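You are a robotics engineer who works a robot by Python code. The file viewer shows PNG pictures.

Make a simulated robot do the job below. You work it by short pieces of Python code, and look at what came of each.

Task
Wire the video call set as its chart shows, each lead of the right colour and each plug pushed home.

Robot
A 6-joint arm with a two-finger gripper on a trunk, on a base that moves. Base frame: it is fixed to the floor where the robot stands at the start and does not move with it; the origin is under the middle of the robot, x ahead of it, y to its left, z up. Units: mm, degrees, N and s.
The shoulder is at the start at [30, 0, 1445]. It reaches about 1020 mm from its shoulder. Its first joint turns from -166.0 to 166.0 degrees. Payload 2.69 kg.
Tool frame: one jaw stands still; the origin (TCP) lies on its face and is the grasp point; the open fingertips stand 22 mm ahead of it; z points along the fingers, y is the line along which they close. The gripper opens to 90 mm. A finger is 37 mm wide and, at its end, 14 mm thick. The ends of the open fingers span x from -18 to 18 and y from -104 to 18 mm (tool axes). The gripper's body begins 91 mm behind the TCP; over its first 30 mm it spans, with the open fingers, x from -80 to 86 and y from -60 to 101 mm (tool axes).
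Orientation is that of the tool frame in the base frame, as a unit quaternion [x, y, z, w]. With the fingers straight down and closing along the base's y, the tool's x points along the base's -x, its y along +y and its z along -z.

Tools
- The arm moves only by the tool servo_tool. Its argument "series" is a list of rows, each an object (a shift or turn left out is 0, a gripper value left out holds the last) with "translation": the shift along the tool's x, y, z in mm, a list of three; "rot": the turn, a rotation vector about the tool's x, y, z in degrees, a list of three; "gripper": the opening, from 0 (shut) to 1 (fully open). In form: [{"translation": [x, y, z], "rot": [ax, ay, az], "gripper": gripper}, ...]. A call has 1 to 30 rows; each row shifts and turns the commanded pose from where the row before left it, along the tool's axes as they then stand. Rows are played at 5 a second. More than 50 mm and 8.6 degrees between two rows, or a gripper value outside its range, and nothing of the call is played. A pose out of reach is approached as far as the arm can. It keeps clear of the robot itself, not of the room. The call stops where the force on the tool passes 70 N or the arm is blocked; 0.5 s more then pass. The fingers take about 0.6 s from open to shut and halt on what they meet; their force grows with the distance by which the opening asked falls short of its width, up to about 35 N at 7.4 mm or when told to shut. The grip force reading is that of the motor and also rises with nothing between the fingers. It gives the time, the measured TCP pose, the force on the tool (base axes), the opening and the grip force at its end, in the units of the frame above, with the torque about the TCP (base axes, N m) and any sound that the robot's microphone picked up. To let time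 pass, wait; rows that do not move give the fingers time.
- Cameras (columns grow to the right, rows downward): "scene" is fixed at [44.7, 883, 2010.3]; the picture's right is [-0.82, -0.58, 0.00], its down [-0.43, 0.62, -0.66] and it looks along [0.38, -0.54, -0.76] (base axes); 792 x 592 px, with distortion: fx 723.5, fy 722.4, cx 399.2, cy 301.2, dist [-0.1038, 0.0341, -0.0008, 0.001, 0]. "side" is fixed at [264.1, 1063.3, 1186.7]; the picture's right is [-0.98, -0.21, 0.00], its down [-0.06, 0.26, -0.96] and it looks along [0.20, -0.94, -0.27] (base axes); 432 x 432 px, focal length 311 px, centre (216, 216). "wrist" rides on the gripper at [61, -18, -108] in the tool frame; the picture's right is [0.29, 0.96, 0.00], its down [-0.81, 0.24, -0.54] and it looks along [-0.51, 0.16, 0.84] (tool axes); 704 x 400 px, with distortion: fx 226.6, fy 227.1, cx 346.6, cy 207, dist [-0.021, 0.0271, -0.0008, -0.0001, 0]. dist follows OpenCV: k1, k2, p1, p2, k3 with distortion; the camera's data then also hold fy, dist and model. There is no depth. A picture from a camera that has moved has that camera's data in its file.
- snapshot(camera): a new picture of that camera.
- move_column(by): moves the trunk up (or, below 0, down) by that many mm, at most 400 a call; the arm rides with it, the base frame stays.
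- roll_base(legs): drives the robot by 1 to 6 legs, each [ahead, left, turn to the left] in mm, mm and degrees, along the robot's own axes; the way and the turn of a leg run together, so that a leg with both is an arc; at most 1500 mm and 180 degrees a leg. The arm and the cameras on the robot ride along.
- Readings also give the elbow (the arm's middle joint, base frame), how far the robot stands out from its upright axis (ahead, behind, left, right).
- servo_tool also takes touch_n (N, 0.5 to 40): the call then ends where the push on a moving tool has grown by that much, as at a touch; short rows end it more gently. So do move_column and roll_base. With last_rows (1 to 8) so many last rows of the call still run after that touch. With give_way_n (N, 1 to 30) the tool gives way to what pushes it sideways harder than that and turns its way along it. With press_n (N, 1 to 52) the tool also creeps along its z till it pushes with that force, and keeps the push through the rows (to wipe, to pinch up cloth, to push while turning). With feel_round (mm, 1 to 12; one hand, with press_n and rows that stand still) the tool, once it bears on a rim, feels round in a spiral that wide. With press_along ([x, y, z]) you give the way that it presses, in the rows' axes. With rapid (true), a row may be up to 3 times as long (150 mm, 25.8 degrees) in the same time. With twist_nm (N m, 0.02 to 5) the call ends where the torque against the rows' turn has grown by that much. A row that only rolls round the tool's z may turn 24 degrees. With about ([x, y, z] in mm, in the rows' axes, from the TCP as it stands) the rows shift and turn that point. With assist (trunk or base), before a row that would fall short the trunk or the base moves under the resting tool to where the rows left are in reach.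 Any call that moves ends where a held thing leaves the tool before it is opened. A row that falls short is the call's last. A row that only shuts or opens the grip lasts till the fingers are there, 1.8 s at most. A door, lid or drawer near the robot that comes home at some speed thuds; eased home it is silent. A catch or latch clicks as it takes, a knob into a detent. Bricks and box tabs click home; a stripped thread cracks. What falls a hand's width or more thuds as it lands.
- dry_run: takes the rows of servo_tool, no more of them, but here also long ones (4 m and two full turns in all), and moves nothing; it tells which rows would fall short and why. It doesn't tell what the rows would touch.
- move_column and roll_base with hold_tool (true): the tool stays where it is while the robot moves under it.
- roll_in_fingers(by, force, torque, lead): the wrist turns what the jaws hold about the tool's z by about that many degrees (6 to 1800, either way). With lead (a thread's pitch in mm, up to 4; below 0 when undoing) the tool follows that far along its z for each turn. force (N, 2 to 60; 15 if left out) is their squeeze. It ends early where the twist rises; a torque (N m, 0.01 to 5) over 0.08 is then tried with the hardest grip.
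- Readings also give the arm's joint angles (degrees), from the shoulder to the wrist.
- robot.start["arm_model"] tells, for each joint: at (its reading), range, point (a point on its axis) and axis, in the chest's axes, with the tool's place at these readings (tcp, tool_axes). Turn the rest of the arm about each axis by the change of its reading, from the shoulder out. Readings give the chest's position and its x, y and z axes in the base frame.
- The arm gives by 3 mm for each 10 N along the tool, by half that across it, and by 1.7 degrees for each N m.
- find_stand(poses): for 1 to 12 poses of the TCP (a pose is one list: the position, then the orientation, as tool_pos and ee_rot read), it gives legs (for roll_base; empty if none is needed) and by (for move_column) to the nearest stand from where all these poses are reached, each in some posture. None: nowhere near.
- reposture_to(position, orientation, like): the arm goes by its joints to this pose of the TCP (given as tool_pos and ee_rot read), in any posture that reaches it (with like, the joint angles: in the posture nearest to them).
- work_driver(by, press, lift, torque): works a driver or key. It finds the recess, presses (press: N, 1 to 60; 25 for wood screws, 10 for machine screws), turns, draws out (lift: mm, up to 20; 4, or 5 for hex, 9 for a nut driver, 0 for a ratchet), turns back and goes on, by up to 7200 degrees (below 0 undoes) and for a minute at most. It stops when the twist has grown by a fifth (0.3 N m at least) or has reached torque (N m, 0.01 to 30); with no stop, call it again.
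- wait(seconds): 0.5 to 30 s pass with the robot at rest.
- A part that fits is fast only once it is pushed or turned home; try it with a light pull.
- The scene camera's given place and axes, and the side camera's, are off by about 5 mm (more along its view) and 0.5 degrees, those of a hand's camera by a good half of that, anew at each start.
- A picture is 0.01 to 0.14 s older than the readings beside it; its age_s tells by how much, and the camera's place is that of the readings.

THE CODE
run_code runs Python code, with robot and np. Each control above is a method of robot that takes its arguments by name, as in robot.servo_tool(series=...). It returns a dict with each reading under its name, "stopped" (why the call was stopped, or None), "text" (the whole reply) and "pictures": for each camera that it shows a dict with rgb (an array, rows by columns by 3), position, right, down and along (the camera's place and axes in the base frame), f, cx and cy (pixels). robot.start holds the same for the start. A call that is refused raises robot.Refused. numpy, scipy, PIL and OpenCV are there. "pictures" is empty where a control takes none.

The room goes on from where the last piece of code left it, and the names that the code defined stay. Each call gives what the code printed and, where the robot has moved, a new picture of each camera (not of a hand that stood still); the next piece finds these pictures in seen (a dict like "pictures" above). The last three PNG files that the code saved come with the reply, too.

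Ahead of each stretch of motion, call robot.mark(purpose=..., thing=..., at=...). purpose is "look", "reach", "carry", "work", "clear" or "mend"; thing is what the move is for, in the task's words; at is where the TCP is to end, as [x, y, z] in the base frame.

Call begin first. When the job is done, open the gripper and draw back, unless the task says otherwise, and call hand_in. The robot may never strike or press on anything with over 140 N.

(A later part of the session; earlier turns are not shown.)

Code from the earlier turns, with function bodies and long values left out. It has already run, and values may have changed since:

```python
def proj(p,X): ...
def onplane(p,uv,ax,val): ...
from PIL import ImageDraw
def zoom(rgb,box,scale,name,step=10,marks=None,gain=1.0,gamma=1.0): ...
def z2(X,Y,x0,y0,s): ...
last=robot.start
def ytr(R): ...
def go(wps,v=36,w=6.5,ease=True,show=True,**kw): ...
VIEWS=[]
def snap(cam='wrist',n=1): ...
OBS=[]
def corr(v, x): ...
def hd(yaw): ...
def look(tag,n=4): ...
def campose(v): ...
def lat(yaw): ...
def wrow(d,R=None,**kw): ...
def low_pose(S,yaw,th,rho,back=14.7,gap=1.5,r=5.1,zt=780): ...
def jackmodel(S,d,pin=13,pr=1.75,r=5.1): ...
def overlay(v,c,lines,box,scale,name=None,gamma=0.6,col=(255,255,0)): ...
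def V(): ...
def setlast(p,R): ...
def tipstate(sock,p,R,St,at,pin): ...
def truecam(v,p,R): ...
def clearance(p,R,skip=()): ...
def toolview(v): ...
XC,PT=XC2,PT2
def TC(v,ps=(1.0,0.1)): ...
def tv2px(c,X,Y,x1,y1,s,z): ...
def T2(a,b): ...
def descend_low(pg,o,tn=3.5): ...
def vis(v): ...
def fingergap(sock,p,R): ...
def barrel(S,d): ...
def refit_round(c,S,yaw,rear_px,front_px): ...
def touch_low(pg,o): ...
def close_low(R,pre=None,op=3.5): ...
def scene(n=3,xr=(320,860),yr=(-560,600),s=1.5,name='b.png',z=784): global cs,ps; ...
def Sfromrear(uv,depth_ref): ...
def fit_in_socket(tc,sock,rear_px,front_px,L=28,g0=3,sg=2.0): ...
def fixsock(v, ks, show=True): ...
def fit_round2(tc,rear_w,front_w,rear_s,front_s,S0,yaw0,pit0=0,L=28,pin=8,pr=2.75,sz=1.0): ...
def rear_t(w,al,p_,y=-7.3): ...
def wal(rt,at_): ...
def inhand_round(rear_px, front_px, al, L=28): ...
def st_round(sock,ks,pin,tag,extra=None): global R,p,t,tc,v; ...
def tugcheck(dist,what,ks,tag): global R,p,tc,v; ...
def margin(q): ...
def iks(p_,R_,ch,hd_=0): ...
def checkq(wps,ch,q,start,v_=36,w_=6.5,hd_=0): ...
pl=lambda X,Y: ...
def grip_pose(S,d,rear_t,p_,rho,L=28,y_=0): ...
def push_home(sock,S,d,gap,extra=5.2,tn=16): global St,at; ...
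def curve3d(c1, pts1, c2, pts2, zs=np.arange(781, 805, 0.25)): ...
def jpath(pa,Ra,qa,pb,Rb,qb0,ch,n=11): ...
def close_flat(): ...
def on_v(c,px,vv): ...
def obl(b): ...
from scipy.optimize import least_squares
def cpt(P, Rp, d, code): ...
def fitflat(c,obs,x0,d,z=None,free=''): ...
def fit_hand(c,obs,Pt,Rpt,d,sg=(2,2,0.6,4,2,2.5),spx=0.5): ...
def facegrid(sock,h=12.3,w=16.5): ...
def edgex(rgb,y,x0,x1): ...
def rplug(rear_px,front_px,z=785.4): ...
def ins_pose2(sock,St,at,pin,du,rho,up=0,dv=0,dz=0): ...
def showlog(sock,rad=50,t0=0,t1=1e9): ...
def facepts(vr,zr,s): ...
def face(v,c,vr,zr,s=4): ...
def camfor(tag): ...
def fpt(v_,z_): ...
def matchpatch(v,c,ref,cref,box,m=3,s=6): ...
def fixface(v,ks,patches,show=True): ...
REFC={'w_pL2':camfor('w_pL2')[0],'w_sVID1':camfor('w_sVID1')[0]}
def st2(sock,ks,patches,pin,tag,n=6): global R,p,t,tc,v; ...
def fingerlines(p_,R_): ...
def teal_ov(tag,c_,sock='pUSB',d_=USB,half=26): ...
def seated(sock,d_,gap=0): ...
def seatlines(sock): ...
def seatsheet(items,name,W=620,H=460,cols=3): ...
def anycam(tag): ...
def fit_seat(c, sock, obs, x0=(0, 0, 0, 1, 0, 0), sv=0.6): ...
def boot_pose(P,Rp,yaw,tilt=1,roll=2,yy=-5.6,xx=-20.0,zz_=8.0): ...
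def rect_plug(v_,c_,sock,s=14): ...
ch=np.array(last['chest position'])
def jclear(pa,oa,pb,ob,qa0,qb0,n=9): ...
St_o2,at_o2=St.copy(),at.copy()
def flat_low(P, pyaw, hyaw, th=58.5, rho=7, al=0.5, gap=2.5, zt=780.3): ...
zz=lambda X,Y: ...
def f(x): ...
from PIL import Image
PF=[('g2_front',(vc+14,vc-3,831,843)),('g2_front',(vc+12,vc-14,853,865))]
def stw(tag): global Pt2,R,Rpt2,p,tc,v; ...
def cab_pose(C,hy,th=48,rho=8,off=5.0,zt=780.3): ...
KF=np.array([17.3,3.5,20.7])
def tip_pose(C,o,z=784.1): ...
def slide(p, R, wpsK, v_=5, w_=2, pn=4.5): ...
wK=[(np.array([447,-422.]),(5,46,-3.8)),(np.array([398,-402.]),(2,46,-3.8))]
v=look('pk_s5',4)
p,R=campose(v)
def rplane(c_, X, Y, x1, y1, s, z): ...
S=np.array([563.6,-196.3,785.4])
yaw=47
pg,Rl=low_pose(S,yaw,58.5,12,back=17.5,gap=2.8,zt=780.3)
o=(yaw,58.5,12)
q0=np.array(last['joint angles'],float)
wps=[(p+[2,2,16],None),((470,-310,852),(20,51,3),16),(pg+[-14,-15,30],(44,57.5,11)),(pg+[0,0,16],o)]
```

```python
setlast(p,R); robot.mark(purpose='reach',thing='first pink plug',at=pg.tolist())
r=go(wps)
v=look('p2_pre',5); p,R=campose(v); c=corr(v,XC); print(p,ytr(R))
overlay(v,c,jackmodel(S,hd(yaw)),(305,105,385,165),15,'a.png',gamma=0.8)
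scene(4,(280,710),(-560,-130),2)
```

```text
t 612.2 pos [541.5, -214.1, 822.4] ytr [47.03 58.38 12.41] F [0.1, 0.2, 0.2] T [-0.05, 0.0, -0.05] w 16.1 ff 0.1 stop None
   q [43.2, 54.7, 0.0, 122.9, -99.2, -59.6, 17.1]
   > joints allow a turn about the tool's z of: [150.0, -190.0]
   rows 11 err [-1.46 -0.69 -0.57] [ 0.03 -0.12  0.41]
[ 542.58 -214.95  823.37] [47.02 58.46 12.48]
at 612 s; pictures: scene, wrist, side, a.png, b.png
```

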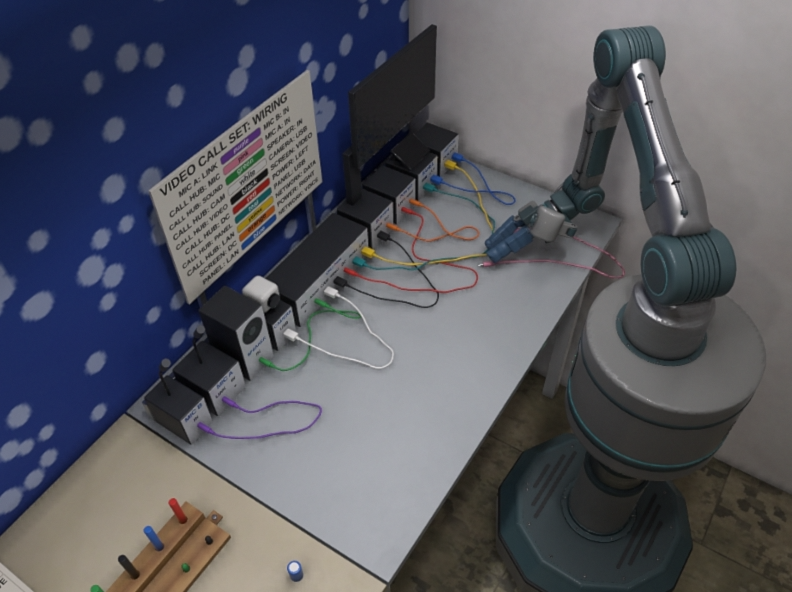

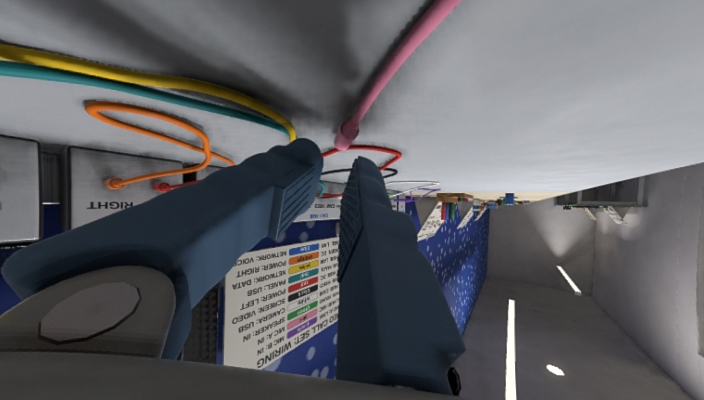

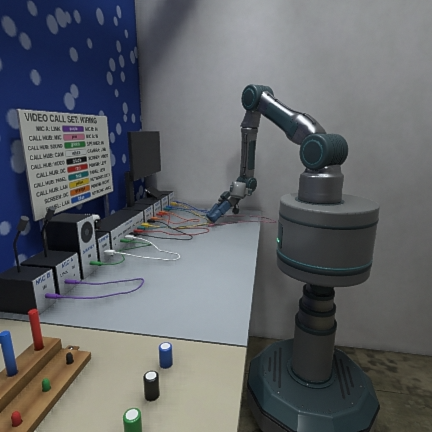

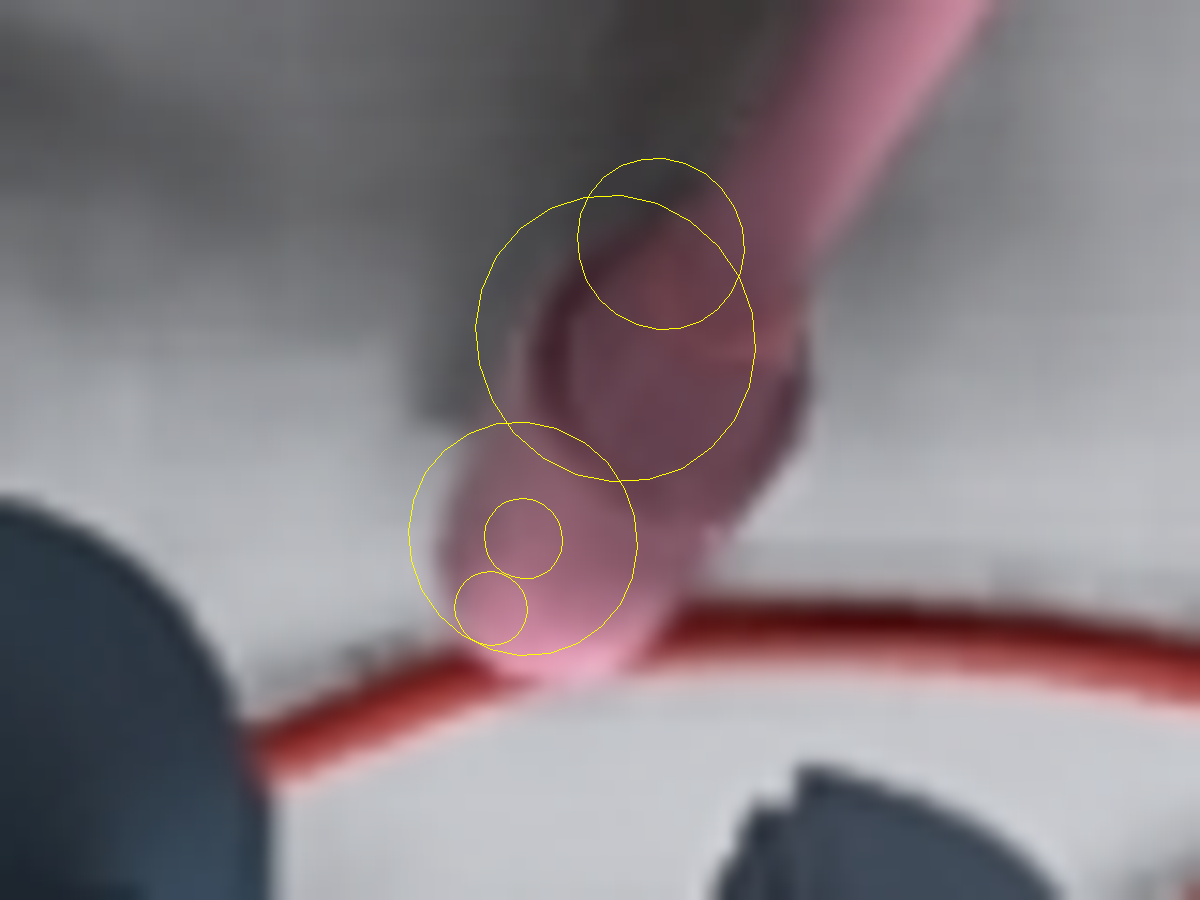

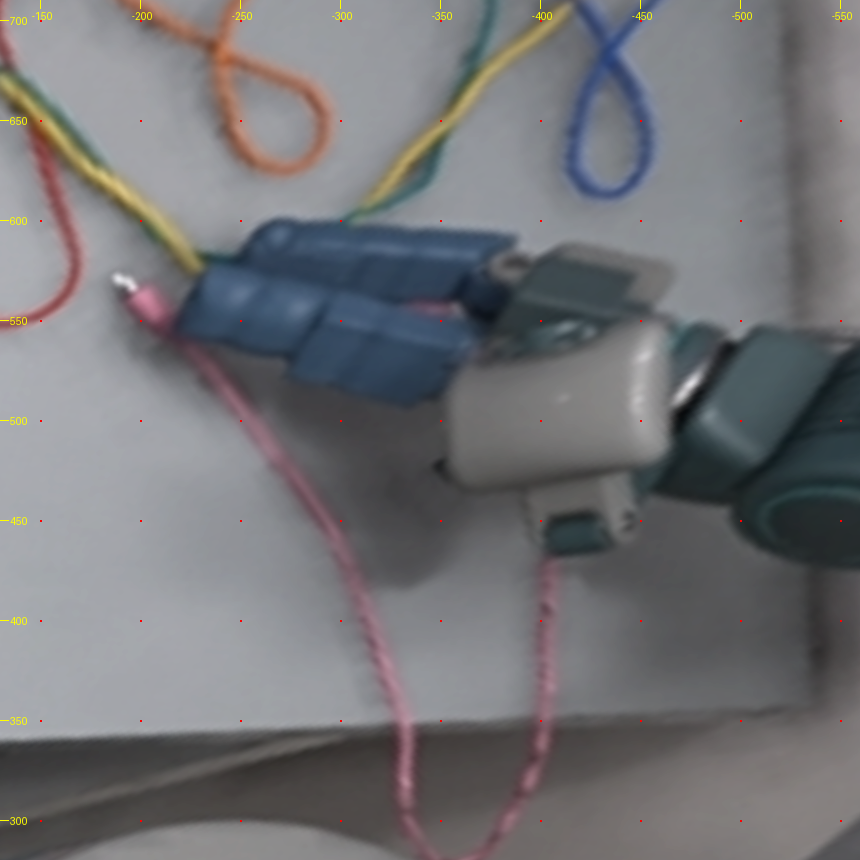

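```python
out=refit_round(c,S,yaw,z2(668,380,305,105,15),z2(555,570,305,105,15)); print(out)
```

```text
rear [ 543.1  -215.47  786.71] front [ 562.55 -195.32  786.66] yaw 46.0210909192323
(array([ 562.55, -195.32,  785.4 ]), np.float64(46.0210909192323))
at 612 s; pictures: none, as the robot has not moved
```

```python
S,yaw=out; pg,Rl=low_pose(S,yaw,58.5,12,back=17.5,gap=2.8,zt=780.3); o=(yaw,58.5,12)
setlast(p,R); robot.mark(purpose='reach',thing='first pink plug',at=pg.tolist())
r=touch_low(pg,o)
v=look('p2_low',4); p,R=campose(v); c=corr(v,XC); print(p,ytr(R),pg,(p-pg)@hd(yaw),(p-pg)@lat(yaw))
VW={x['tag']:x for x in VIEWS}; print([t for t in VW if t.startswith('g2') or t.startswith('o2')])
def cmp(tags,box=(310,135,380,190),s=9,name='a.png',lines=((345.8,162.8),(334.9,168.5))):
    VW={x['tag']:x for x in VIEWS}; W,H=(box[2]-box[0])*s,(box[3]-box[1])*s; n=len(tags); cols=2 if n>1 else 1
    S_=Image.new('RGB',(W*cols,H*((n+cols-1)//cols)))
    for i,t in enumerate(tags):
        a=(255*(VW[t]['rgb']/255.)**0.7).astype(np.uint8); im=Image.fromarray(a).crop(box).resize((W,H),Image.BICUBIC); d=ImageDraw.Draw(im); d.text((4,4),t,fill=(255,255,0))
        for (u_,v_),rr in zip(lines,(9.3,7.7)):
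            X=(u_-box[0]+.5)*s; Y=(v_-box[1]+.5)*s; d.ellipse([X-rr*s,Y-rr*s,X+rr*s,Y+rr*s],outline=(255,255,0))
        S_.paste(im,((i%cols)*W,(i//cols)*H))
    S_.save(name)
cmp([t for t in ['g2_low','o2_low'] if t in VW]+['p2_low'])
```

```text
t 614.4 pos [544.2, -211.3, 805.9] ytr [46.05 58.82 11.89] F [0.0, 0.8, 2.6] T [0.0, -0.03, 0.02] w 15.5 ff 0.2 stop stopped in row 9: the force on the tool changed by as much as was asked; the commanded pose now lies on the row's line, as far along as the tool got
   q [43.0, 57.4, 0.0, 122.3, -96.3, -59.6, 14.0]
   > joints allow a turn about the tool's z of: [150.0, -180.0]
   > stopped in row 9: the force on the tool changed by as much as was asked; the commanded pose now lies on the row's line, as far along as the tool got
[ 543.36 -212.18  805.72] [46.08 58.71 11.96] [ 541.61 -212.07  806.97] 1.1306112702701936 -1.3327078597749746
['o2_pre', 'o2_low', 'o2_closed', 'o2_front', 'o2_front2', 'o2_front3', 'o2_in1', 'o2_in2', 'o2_in3', 'o2_tug', 'o2_rel', 'g2_pre', 'g2_low', 'g2_closed', 'g2_front', 'g2_front3', 'g2_in1', 'g2_in2', 'g2_in3', 'g2_tug', 'g2_tug2', 'g2_rel']
at 614 s; pictures: scene, wrist, side, a.png
```

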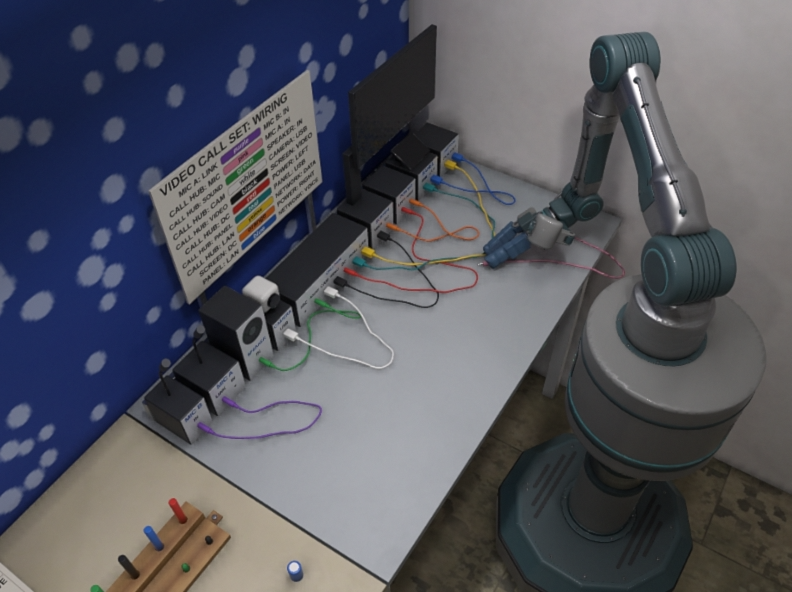

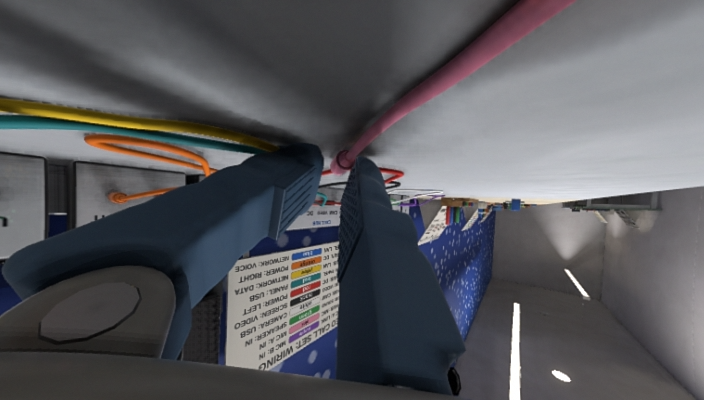

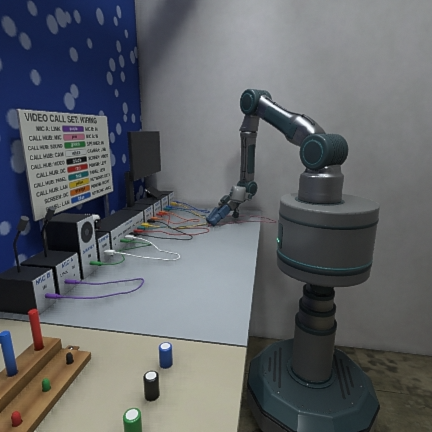

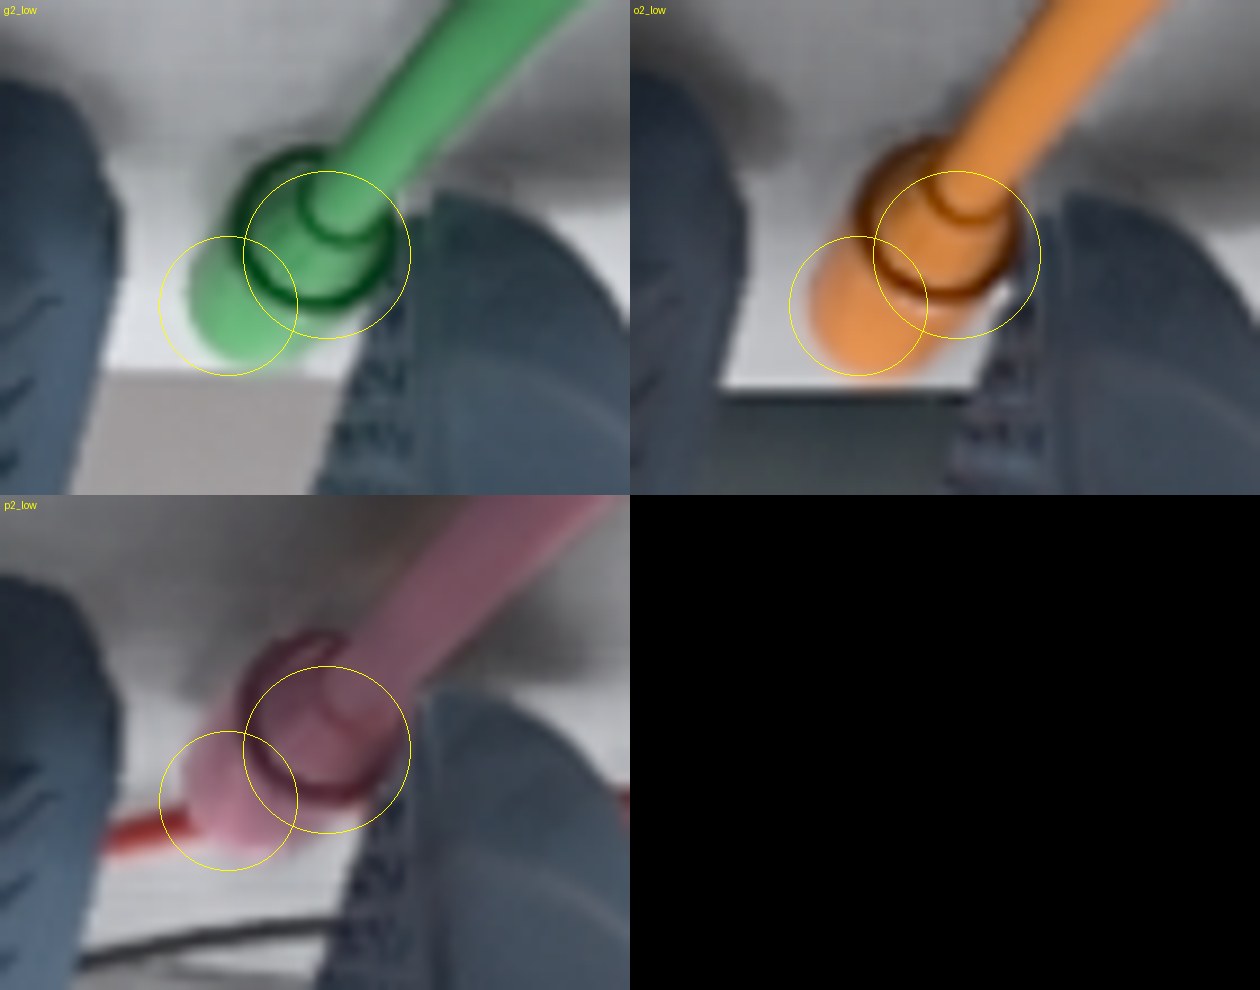

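```python
from scipy.ndimage import map_coordinates
def ring(v_,c0,r0=9.3,ang=(60,250)):
    g=v_['rgb'].astype(float).mean(2); pts=[]
    for a in np.radians(np.arange(*ang,10)):
        rs=np.arange(r0-3.0,r0+1.6,0.05); xs=c0[0]+rs*np.cos(a); ys=c0[1]+rs*np.sin(a)
        pr=map_coordinates(g,[ys,xs],order=3); i=pr.argmin()
        if 0<i<len(rs)-1: pts.append((xs[i],ys[i]))
    pts=np.array(pts); s=least_squares(lambda x:np.linalg.norm(pts-x[:2],axis=1)-x[2],[*c0,r0],loss='soft_l1',f_scale=0.2)
    return s.x.round(2),len(pts),np.std(s.fun).round(2)
print(ring(VW['g2_low'],(344.3,159.8),ang=(10,260)),ring(VW['o2_low'],(343.6,158.8),ang=(10,260)),ring(v,(345.0,159.3),ang=(30,260)))
for t in ['g2_closed','o2_closed','g2_front','o2_front']: print(t,ring(VW[t],(345.8,162.8),ang=(30,260)))
for t in ['g2_in3','o2_in3']:
    sock='hSND' if t[0]=='g' else 'pR'
    p_,R_=campose(VW[t]); print(t,fingergap(sock,p_,R_))
```

```text
(array([344.7 , 159.96,   8.37]), 25, np.float64(0.09)) (array([344.19, 158.93,   8.43]), 25, np.float64(0.13)) (array([345.75, 158.97,   8.59]), 23, np.float64(0.17))
g2_closed (array([346.37, 162.75,   8.63]), 23, np.float64(0.17))
o2_closed (array([345.63, 163.21,   8.59]), 23, np.float64(0.42))
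g2_front (array([346.28, 162.78,   8.41]), 22, np.float64(0.34))
o2_front (array([345.93, 163.29,   8.46]), 21, np.float64(0.45))
g2_in3 0.392029767933307
o2_in3 3.6398269326190205
at 614 s; pictures: none, as the robot has not moved
```

```python
r=close_low(R,pre=[wrow(-2.8*hd(yaw)+0.3*lat(yaw)+[0,0,0.3],R)])
v=look('p2_closed',5); p,R=campose(v); print(p,ytr(R),(p-pg)@hd(yaw))
print(ring(v,(345.8,162.8),ang=(30,260)))
cmp(['g2_closed','o2_closed','p2_closed','g2_front'])
```

```text
t 616.1 pos [541.8, -212.6, 804.4] ytr [46.04 58.77 12.18] F [0.4, -0.3, 5.3] T [0.07, -0.02, -0.02] w 7.1 ff 27.8 stop None
   q [43.4, 57.6, 0.0, 122.2, -96.8, -59.6, 14.1]
   > mean force: [1.02, 0.83, 4.97]
   > joints allow a turn about the tool's z of: [150.0, -180.0]
[ 539.81 -216.06  803.93] [45.97 58.87 12.18] -4.126482440904334
(array([345.65, 163.61,   8.58]), 19, np.float64(0.34))
at 616 s; pictures: scene, wrist, side, a.png
```

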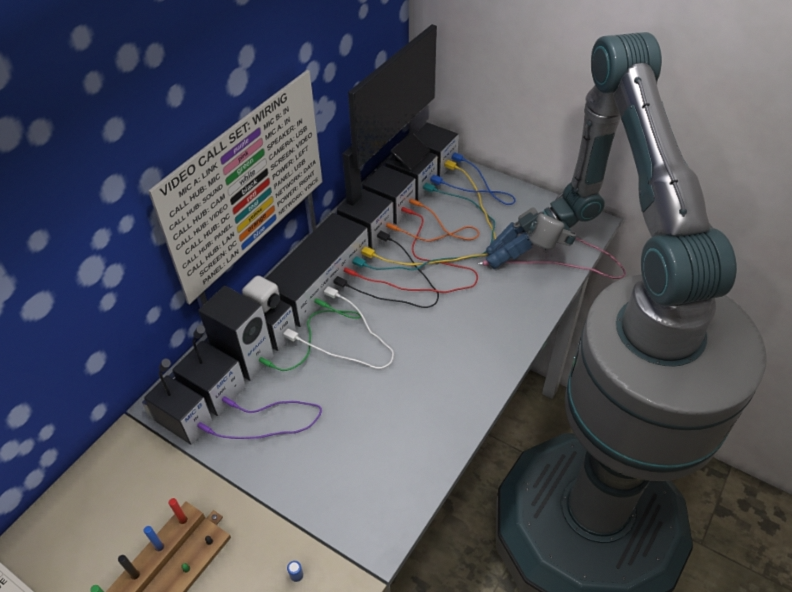

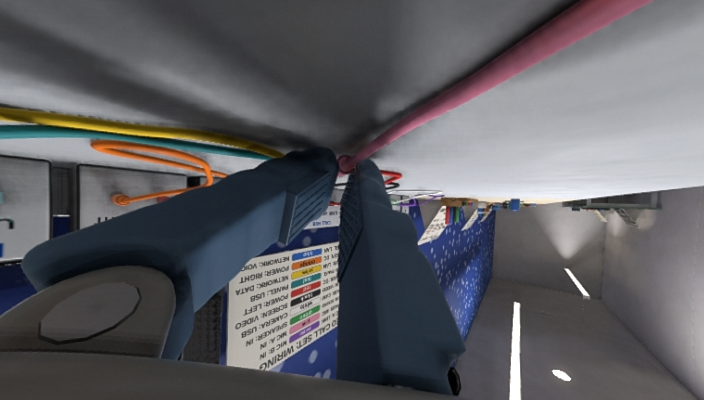

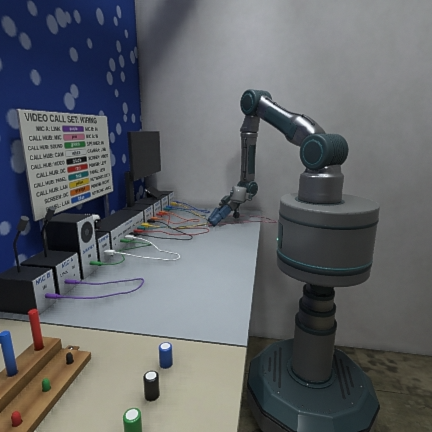

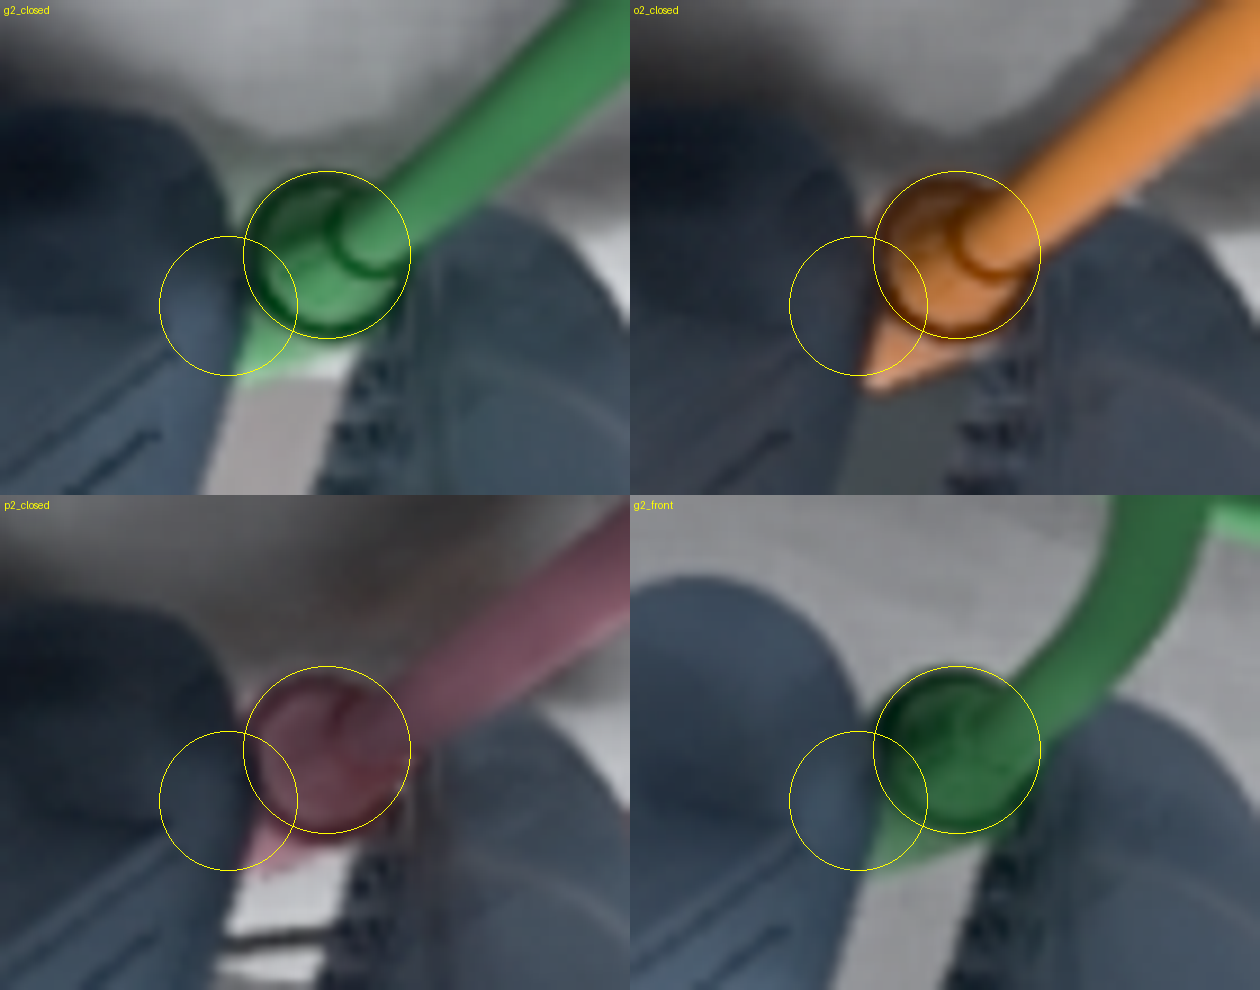

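```python
c=toolview(v)
St,at=inhand_round([345.7,163.4],[333.8,168.3],0.5); print(St,at,St_o2,at_o2)
out=ins_pose2('micA',St,at,13,-12,11); print(out)
pi_,oi=out[0],out[1]
oi=ytr(oi) if np.ndim(oi)==2 else oi
q0=np.array(last['joint angles'],float)
wps=[(p+[0,0,20],None),((520,-70,868),(66,58,12)),((520,200,872),(62,58,12)),((625,375,858),(26,58,11)),(pi_,oi)]
qe=checkq(wps,ch,q0,(p,R))
```

```text
rear [14.89 -5.85  9.72] p,y [58.5 -8.2] w,al (np.float64(17.77), np.float64(0.5), np.float64(58.5))
[ 0.4  -9.83 33.34] [-0.52 -0.14  0.84] [ 0.51 -9.07 32.25] [-0.52 -0.11  0.84]
(array([732.33, 403.66, 833.1 ]), array([10.79, 60.07, 10.89]))
0 [ 540. -216.  822.   46.   59.   12.] [ 44.  55.   0. 124. -97. -60.  15.] 0.0 (np.float64(22.7), 'cam', 'table')
1 [ 535. -194.  845.   50.   59.   12.] [  41.   52.    0.  126. -100.  -60.   17.] 0.0 (np.float64(46.7), 'cam', 'table')
2 [ 530. -161.  856.   56.   58.   12.] [  38.   50.    0.  127. -103.  -60.   17.] 0.0 (np.float64(58.0), 'cam', 'table')
3 [ 525. -127.  862.   61.   58.   12.] [  33.   48.    0.  129. -104.  -60.   17.] 0.0 (np.float64(65.3), 'cam', 'table')
4 [521. -92. 867.  65.  58.  12.] [  29.   47.    0.  130. -103.  -59.   17.] 0.0 (np.float64(70.0), 'cam', 'table')
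5 [520. -57. 868.  66.  58.  12.] [ 24.  47.   0. 132. -98. -59.  15.] 0.0 (np.float64(71.9), 'cam', 'table')
6 [520. -22. 869.  66.  58.  12.] [ 19.  47.   0. 135. -91. -59.  13.] 0.0 (np.float64(72.8), 'cam', 'table')
7 [520.  13. 870.  66.  58.  12.] [ 13.  46.   0. 136. -85. -59.  11.] 0.0 (np.float64(73.6), 'cam', 'table')
8 [520.  48. 871.  65.  58.  12.] [  7.  46.   0. 138. -78. -59.  10.] 0.0 (np.float64(74.2), 'cam', 'table')
9 [520.  83. 871.  65.  58.  12.] [  1.  46.   0. 138. -71. -60.   9.] 0.0 (np.float64(74.7), 'cam', 'table')
10 [520. 118. 872.  64.  58.  12.] [ -5.  46.   0. 138. -64. -61.  10.] 0.0 (np.float64(75.1), 'cam', 'table')
11 [520. 154. 872.  63.  58.  12.] [-11.  46.   0. 138. -58. -61.  10.] 0.0 (np.float64(75.4), 'cam', 'table')
12 [520. 189. 872.  62.  58.  12.] [-17.  46.   0. 137. -51. -61.  11.] 0.0 (np.float64(75.5), 'cam', 'table')
13 [522. 224. 872.  60.  58.  12.] [-23.  46.   0. 136. -44. -60.  13.] 0.0 (np.float64(75.2), 'cam', 'table')
14 [532. 257. 871.  56.  58.  12.] [-30.  46.   0. 133. -34. -59.  14.] 0.0 (np.float64(74.1), 'cam', 'table')
15 [547. 289. 869.  50.  58.  12.] [-35.  47.   0. 130. -22. -56.  15.] 0.0 (np.float64(72.4), 'cam', 'table')
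16 [565. 316. 867.  44.  58.  11.] [-40.  48.   0. 126. -11. -53.  15.] 0.0 (np.float64(70.3), 'cam', 'table')
17 [584. 340. 864.  37.  58.  11.] [-44.  49.   0. 121.  -0. -49.  13.] 0.0 (np.float64(67.9), 'cam', 'table')
18 [605. 361. 861.  31.  58.  11.] [-47.  51.   0. 115.  11. -46.  10.] 0.0 (np.float64(65.0), 'cam', 'table')
19 [632. 378. 857.  25.  58.  11.] [-49.  54.   0. 109.  22. -42.   5.] 0.0 (np.float64(60.8), 'cam', 'table')
20 [664. 391. 850.  19.  58.  11.] [-49.  57.   0. 101.  32. -40.  -0.] 0.0 (np.float64(52.8), 'cam', 'table')
21 [697. 400. 842.  15.  59.  11.] [-49.  61.   0.  94.  40. -38.  -6.] 0.0 (np.float64(43.0), 'cam', 'table')
22 [722. 403. 836.  12.  60.  11.] [-48.  64.   0.  88.  45. -37. -11.] 0.0 (np.float64(35.1), 'cam', 'table')
23 [732. 404. 833.  11.  60.  11.] [-48.  65.   0.  85.  47. -37. -12.] 0.0 (np.float64(32.0), 'cam', 'table')
at 616 s; pictures: none, as the robot has not moved
```

```python
setlast(p,R); robot.mark(purpose='carry',thing='first pink plug to MIC A IN',at=np.array(pi_).tolist())
r=go(wps,v=32)
v=look('p2_front',5)
cmp(['p2_closed','p2_front','g2_front','o2_in3'])
scene(4,(320,860),(-420,560),1.3)
```

```text
t 622.5 pos [733.3, 406.2, 827.6] ytr [10.94 60.05 10.18] F [-0.4, -0.4, 0.2] T [-0.02, 0.0, 0.01] w 7.1 ff 27.7 stop None
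   q [-47.3, 64.7, 0.0, 85.8, 46.8, -37.4, -12.5]
   > joints allow a turn about the tool's z of: [180.0, -160.0]
   rows 27 err [ 0.97  2.54 -5.5 ] [ 0.15 -0.01 -0.71]
at 623 s; pictures: scene, wrist, side, a.png, b.png
```

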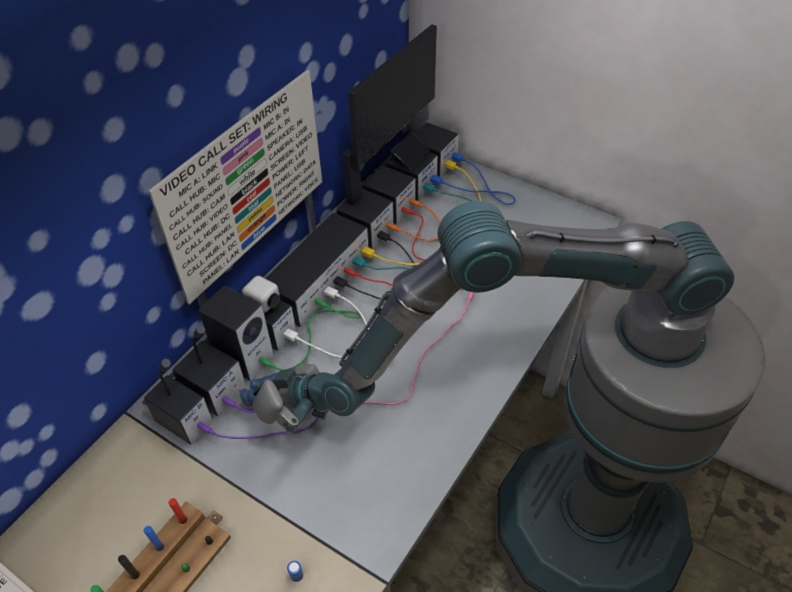

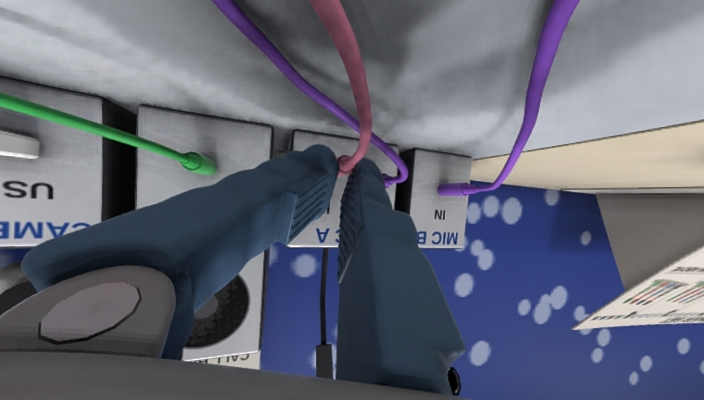

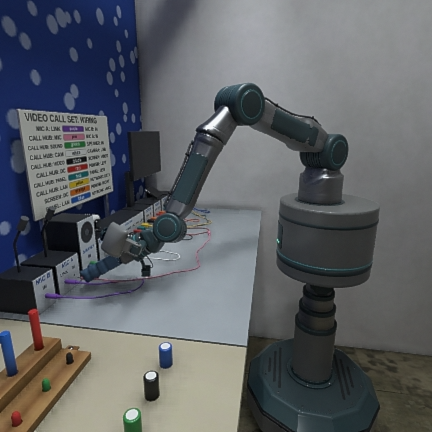

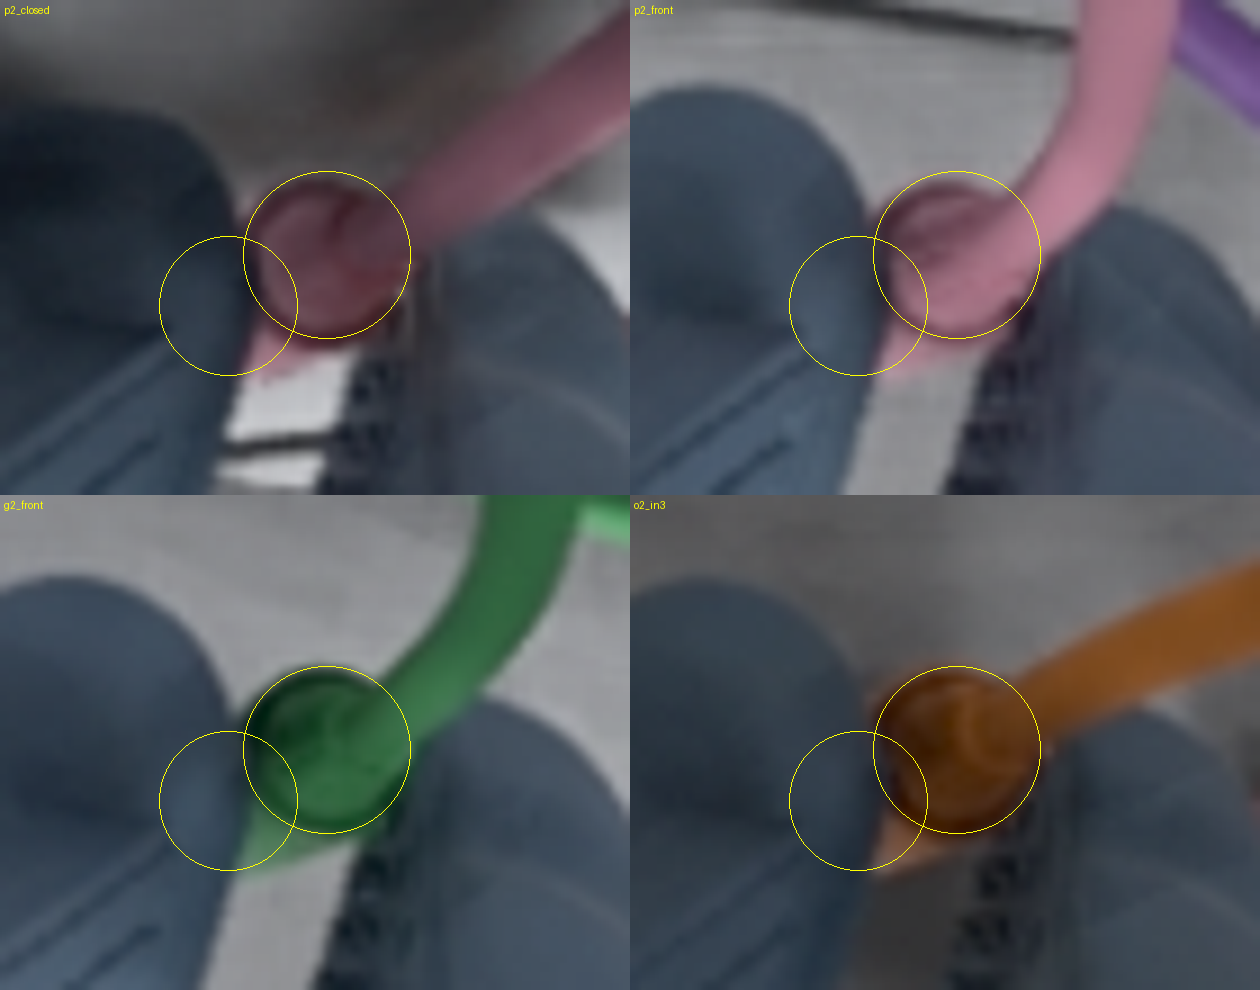

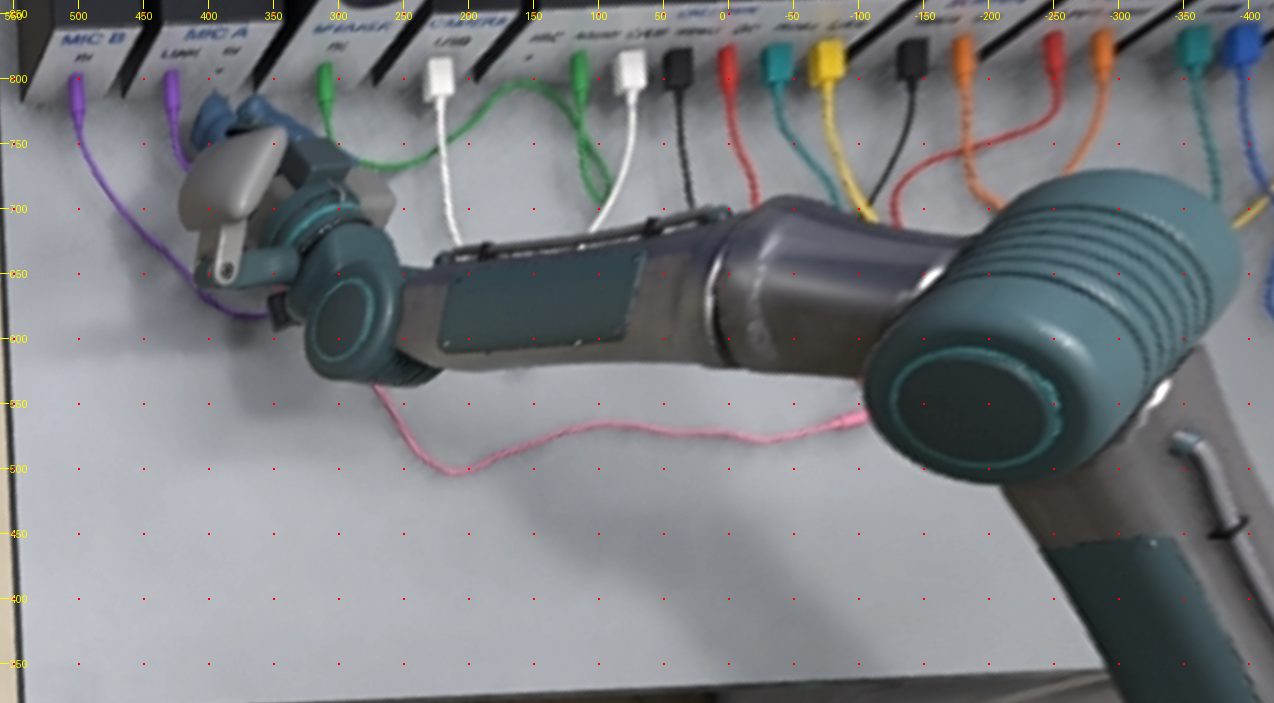

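```python
VW={x['tag']:x for x in VIEWS}
va=(PT['micA']-fpt(0,814.6))@V(); print(va)
c0=corr(v,XC)
cands=[t for t in VW if any(o_[0] is VW[t] and o_[1]=='micA' for o_ in OBS)]
print([(t,np.round(VW[t]['position']).tolist()) for t in cands if abs(VW[t]['position'][1]-400)<130 and VW[t]['position'][0]>500])
p_,R_,c_=fixsock(VW['w_spk1'],['cam','hMIC','micA'],False)
ims=[face(VW['w_spk1'],c_,(va+130,va-190),(778,875),4),face(VW['wb_front'],truecam(VW['wb_front'],*fixface(VW['wb_front'],['hMIC','micA'],PF)[:2]),(va+130,va-190),(778,875),4),face(v,c0,(va+130,va-190),(778,875),4)]
Image.fromarray(np.clip(np.vstack(ims),0,255).astype(np.uint8)).save('a.png')
```

```text
369.7314429341082
[('pre_micB', [608.0, 484.0, 836.0]), ('pre2_micB', [620.0, 483.0, 832.0]), ('in_micB', [629.0, 482.0, 834.0]), ('in2_micB', [633.0, 482.0, 835.0]), ('in3_micB', [636.0, 482.0, 835.0]), ('open_micB', [636.0, 481.0, 833.0]), ('deep_micB', [627.0, 492.0, 824.0]), ('home_micB', [630.0, 493.0, 825.0]), ('tug_micB', [631.0, 493.0, 823.0]), ('w_spk1', [617.0, 297.0, 830.0]), ('w_spk2', [627.0, 298.0, 830.0]), ('w_spk3', [632.0, 296.0, 831.0]), ('w_spk4', [630.0, 296.0, 826.0]), ('w_spk5', [630.0, 296.0, 826.0]), ('w_spk6', [638.0, 294.0, 834.0]), ('w_spk7', [638.0, 293.0, 833.0])]
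[(np.float64(0.04), np.float64(-0.0), 0.97), (np.float64(0.04), np.float64(0.02), 0.95)] [729.58 245.02 840.75] [ 6.57 57.21 10.98]
at 623 s; pictures: a.png
```

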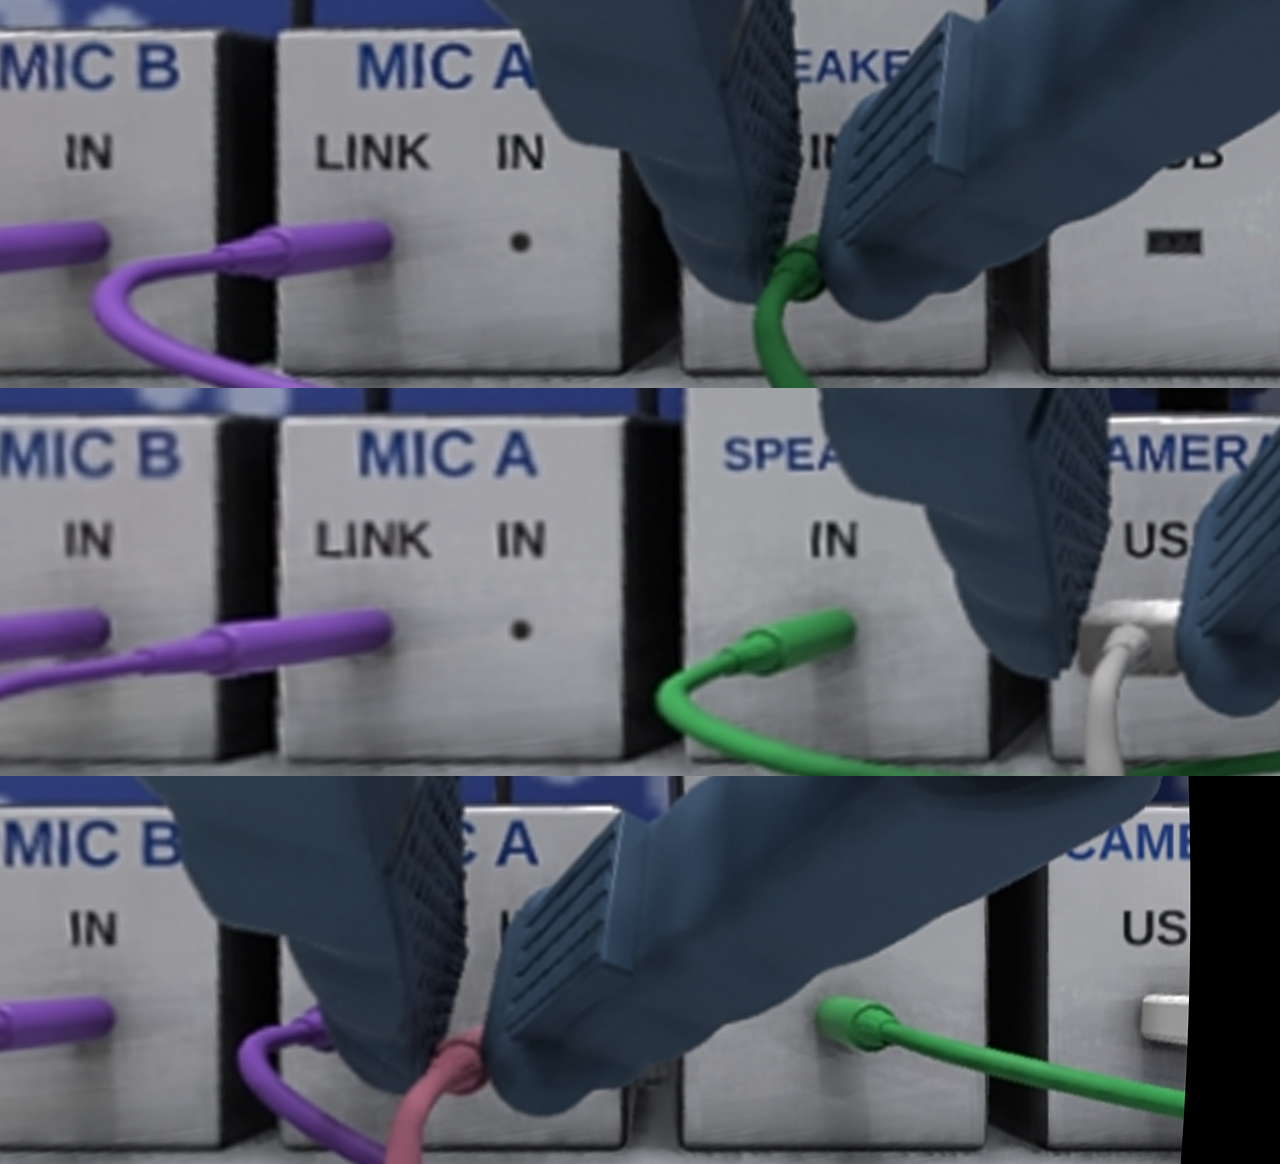

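```python
REFC['wb_front']=truecam(VW['wb_front'],*fixface(VW['wb_front'],['hMIC','micA'],PF,False)[:2])
PG=[('wb_front',(va+9,va-6,852,865)),('w_spk1',(va+116,va+99,831,843)),('w_spk1',(va+128,va+98,852,865)),('wb_front',(va-149,va-164,831,843))]
p,R,tc=fixface(v,[],PG); print(campose(v)[0],ytr(campose(v)[1]))
print(tipstate('micA',p,R,St,at,13),tipstate('micA',p,R,St_o2,at_o2,13))
rr,psd=snap('side',8); psd['tag']='side'; cd=corr(psd,XC)
S_=p+R@St; a_=R@at
u0=proj(cd,S_); print(u0)
overlay(psd,cd,jackmodel(S_,a_),(int(u0[0])-30,int(u0[1])-22,int(u0[0])+30,int(u0[1])+18),18,'a.png',gamma=0.8)
zoom(psd['rgb'],(int(u0[0])-30,int(u0[1])-22,int(u0[0])+30,int(u0[1])+18),18,'b.png',gamma=0.8)
```

```text
[(np.float64(0.06), np.float64(-0.05), 0.96), (np.float64(-0.07), np.float64(0.01), 0.96), (np.float64(-0.03), np.float64(0.04), 0.97), (np.float64(-0.03), np.float64(0.07), 0.98)] [733.31 405.07 827.79] [10.88 60.18 10.19]
[734.32 404.99 827.75] [10.82 60.17 10.18]
(array([-10.89,   1.21,  -5.14]), array([0.07, 0.21])) (array([-11.99,   2.17,  -4.41]), array([2.03, 0.88]))
[ 81.54 277.36]
at 623 s; pictures: a.png, b.png
```

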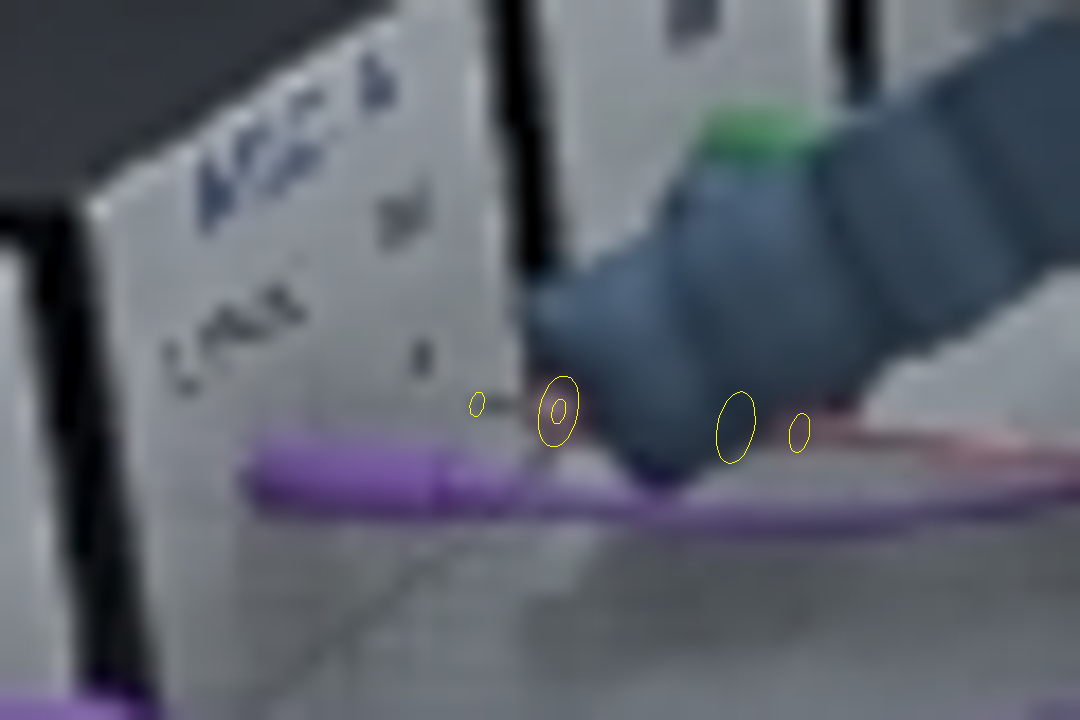

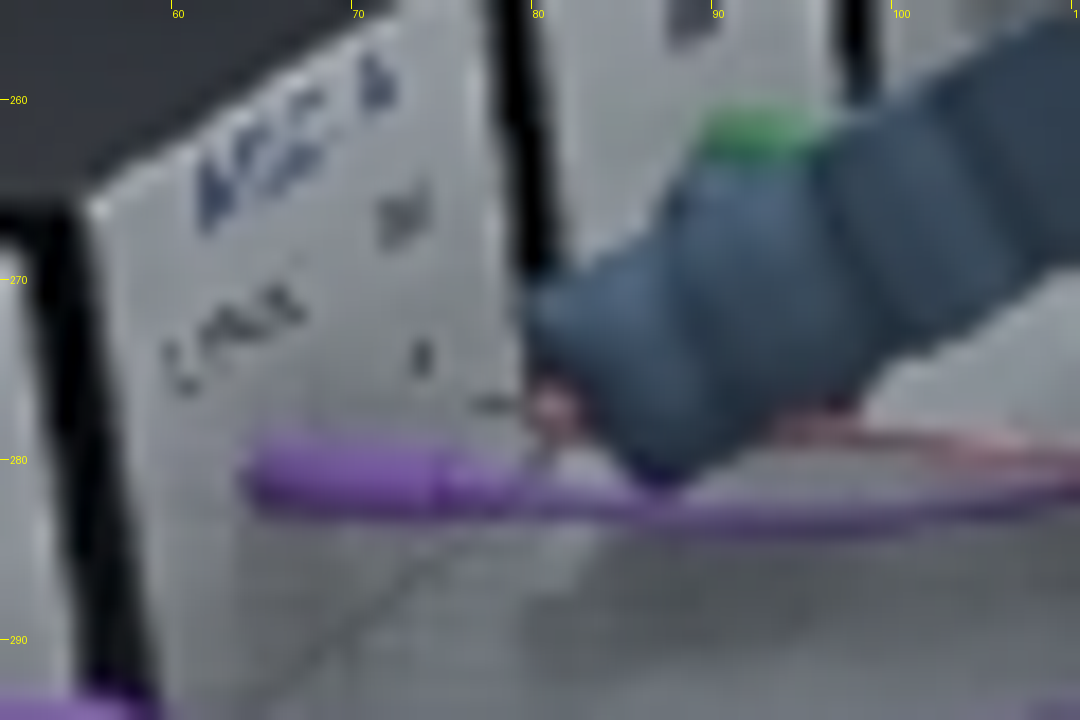

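```python
pi_,oi=ins_pose2('micA',St,at,13,-3.5,10.5)
setlast(p,R); robot.mark(purpose='carry',thing='first pink plug to MIC A IN',at=np.array(pi_).tolist())
r=go([(pi_,oi)],v=6,w=2)
def stp(tag,sock='micA',ks=[],patches=None,ref=('p2_front',)):
    global v,p,R,tc
    v=look(tag,5); p,R,tc=fixface(v,ks,patches or PG); t,ang=tipstate(sock,p,R,St,at,13); print('tip',t.round(2),ang.round(1),'finger gap',round(fingergap(sock,p,R),2),'ring',ring(v,(345.7,163.4),ang=(100,270))[0])
    cmp([ref[0],tag]); return t
t=stp('p2_front2')
rr,psd=snap('side',8); psd['tag']='side'; cd=corr(psd,XC)
overlay(psd,cd,jackmodel(p+R@St,R@at)[:0]+[[p+R@St,p+R@(St+13*at)]],(60,262,100,288),26,'b.png',gamma=0.8)
```

```text
t 623.6 pos [740.8, 405.2, 833.4] ytr [10.85 59.97 10.51] F [0.4, 0.1, 0.4] T [-0.03, -0.03, 0.01] w 7.1 ff 27.2 stop None
   q [-46.6, 64.5, 0.0, 85.1, 46.7, -36.2, -12.8]
   > joints allow a turn about the tool's z of: [180.0, -160.0]
   rows 4 err [-0.02  1.02  0.32] [ 0.08 -0.02  0.11]
[(np.float64(0.02), np.float64(-0.01), 0.96), (np.float64(-0.03), np.float64(-0.07), 0.97), (np.float64(-0.01), np.float64(0.08), 0.97), (np.float64(-0.01), np.float64(0.03), 0.86)] [740.82 404.06 832.29] [10.85 59.94 10.6 ]
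tip [-3.52  0.   -0.86] [ 0.1 -0.1] finger gap 18.98 ring [345.35 163.71   8.15]
at 624 s; pictures: scene, wrist, side, a.png, b.png
```

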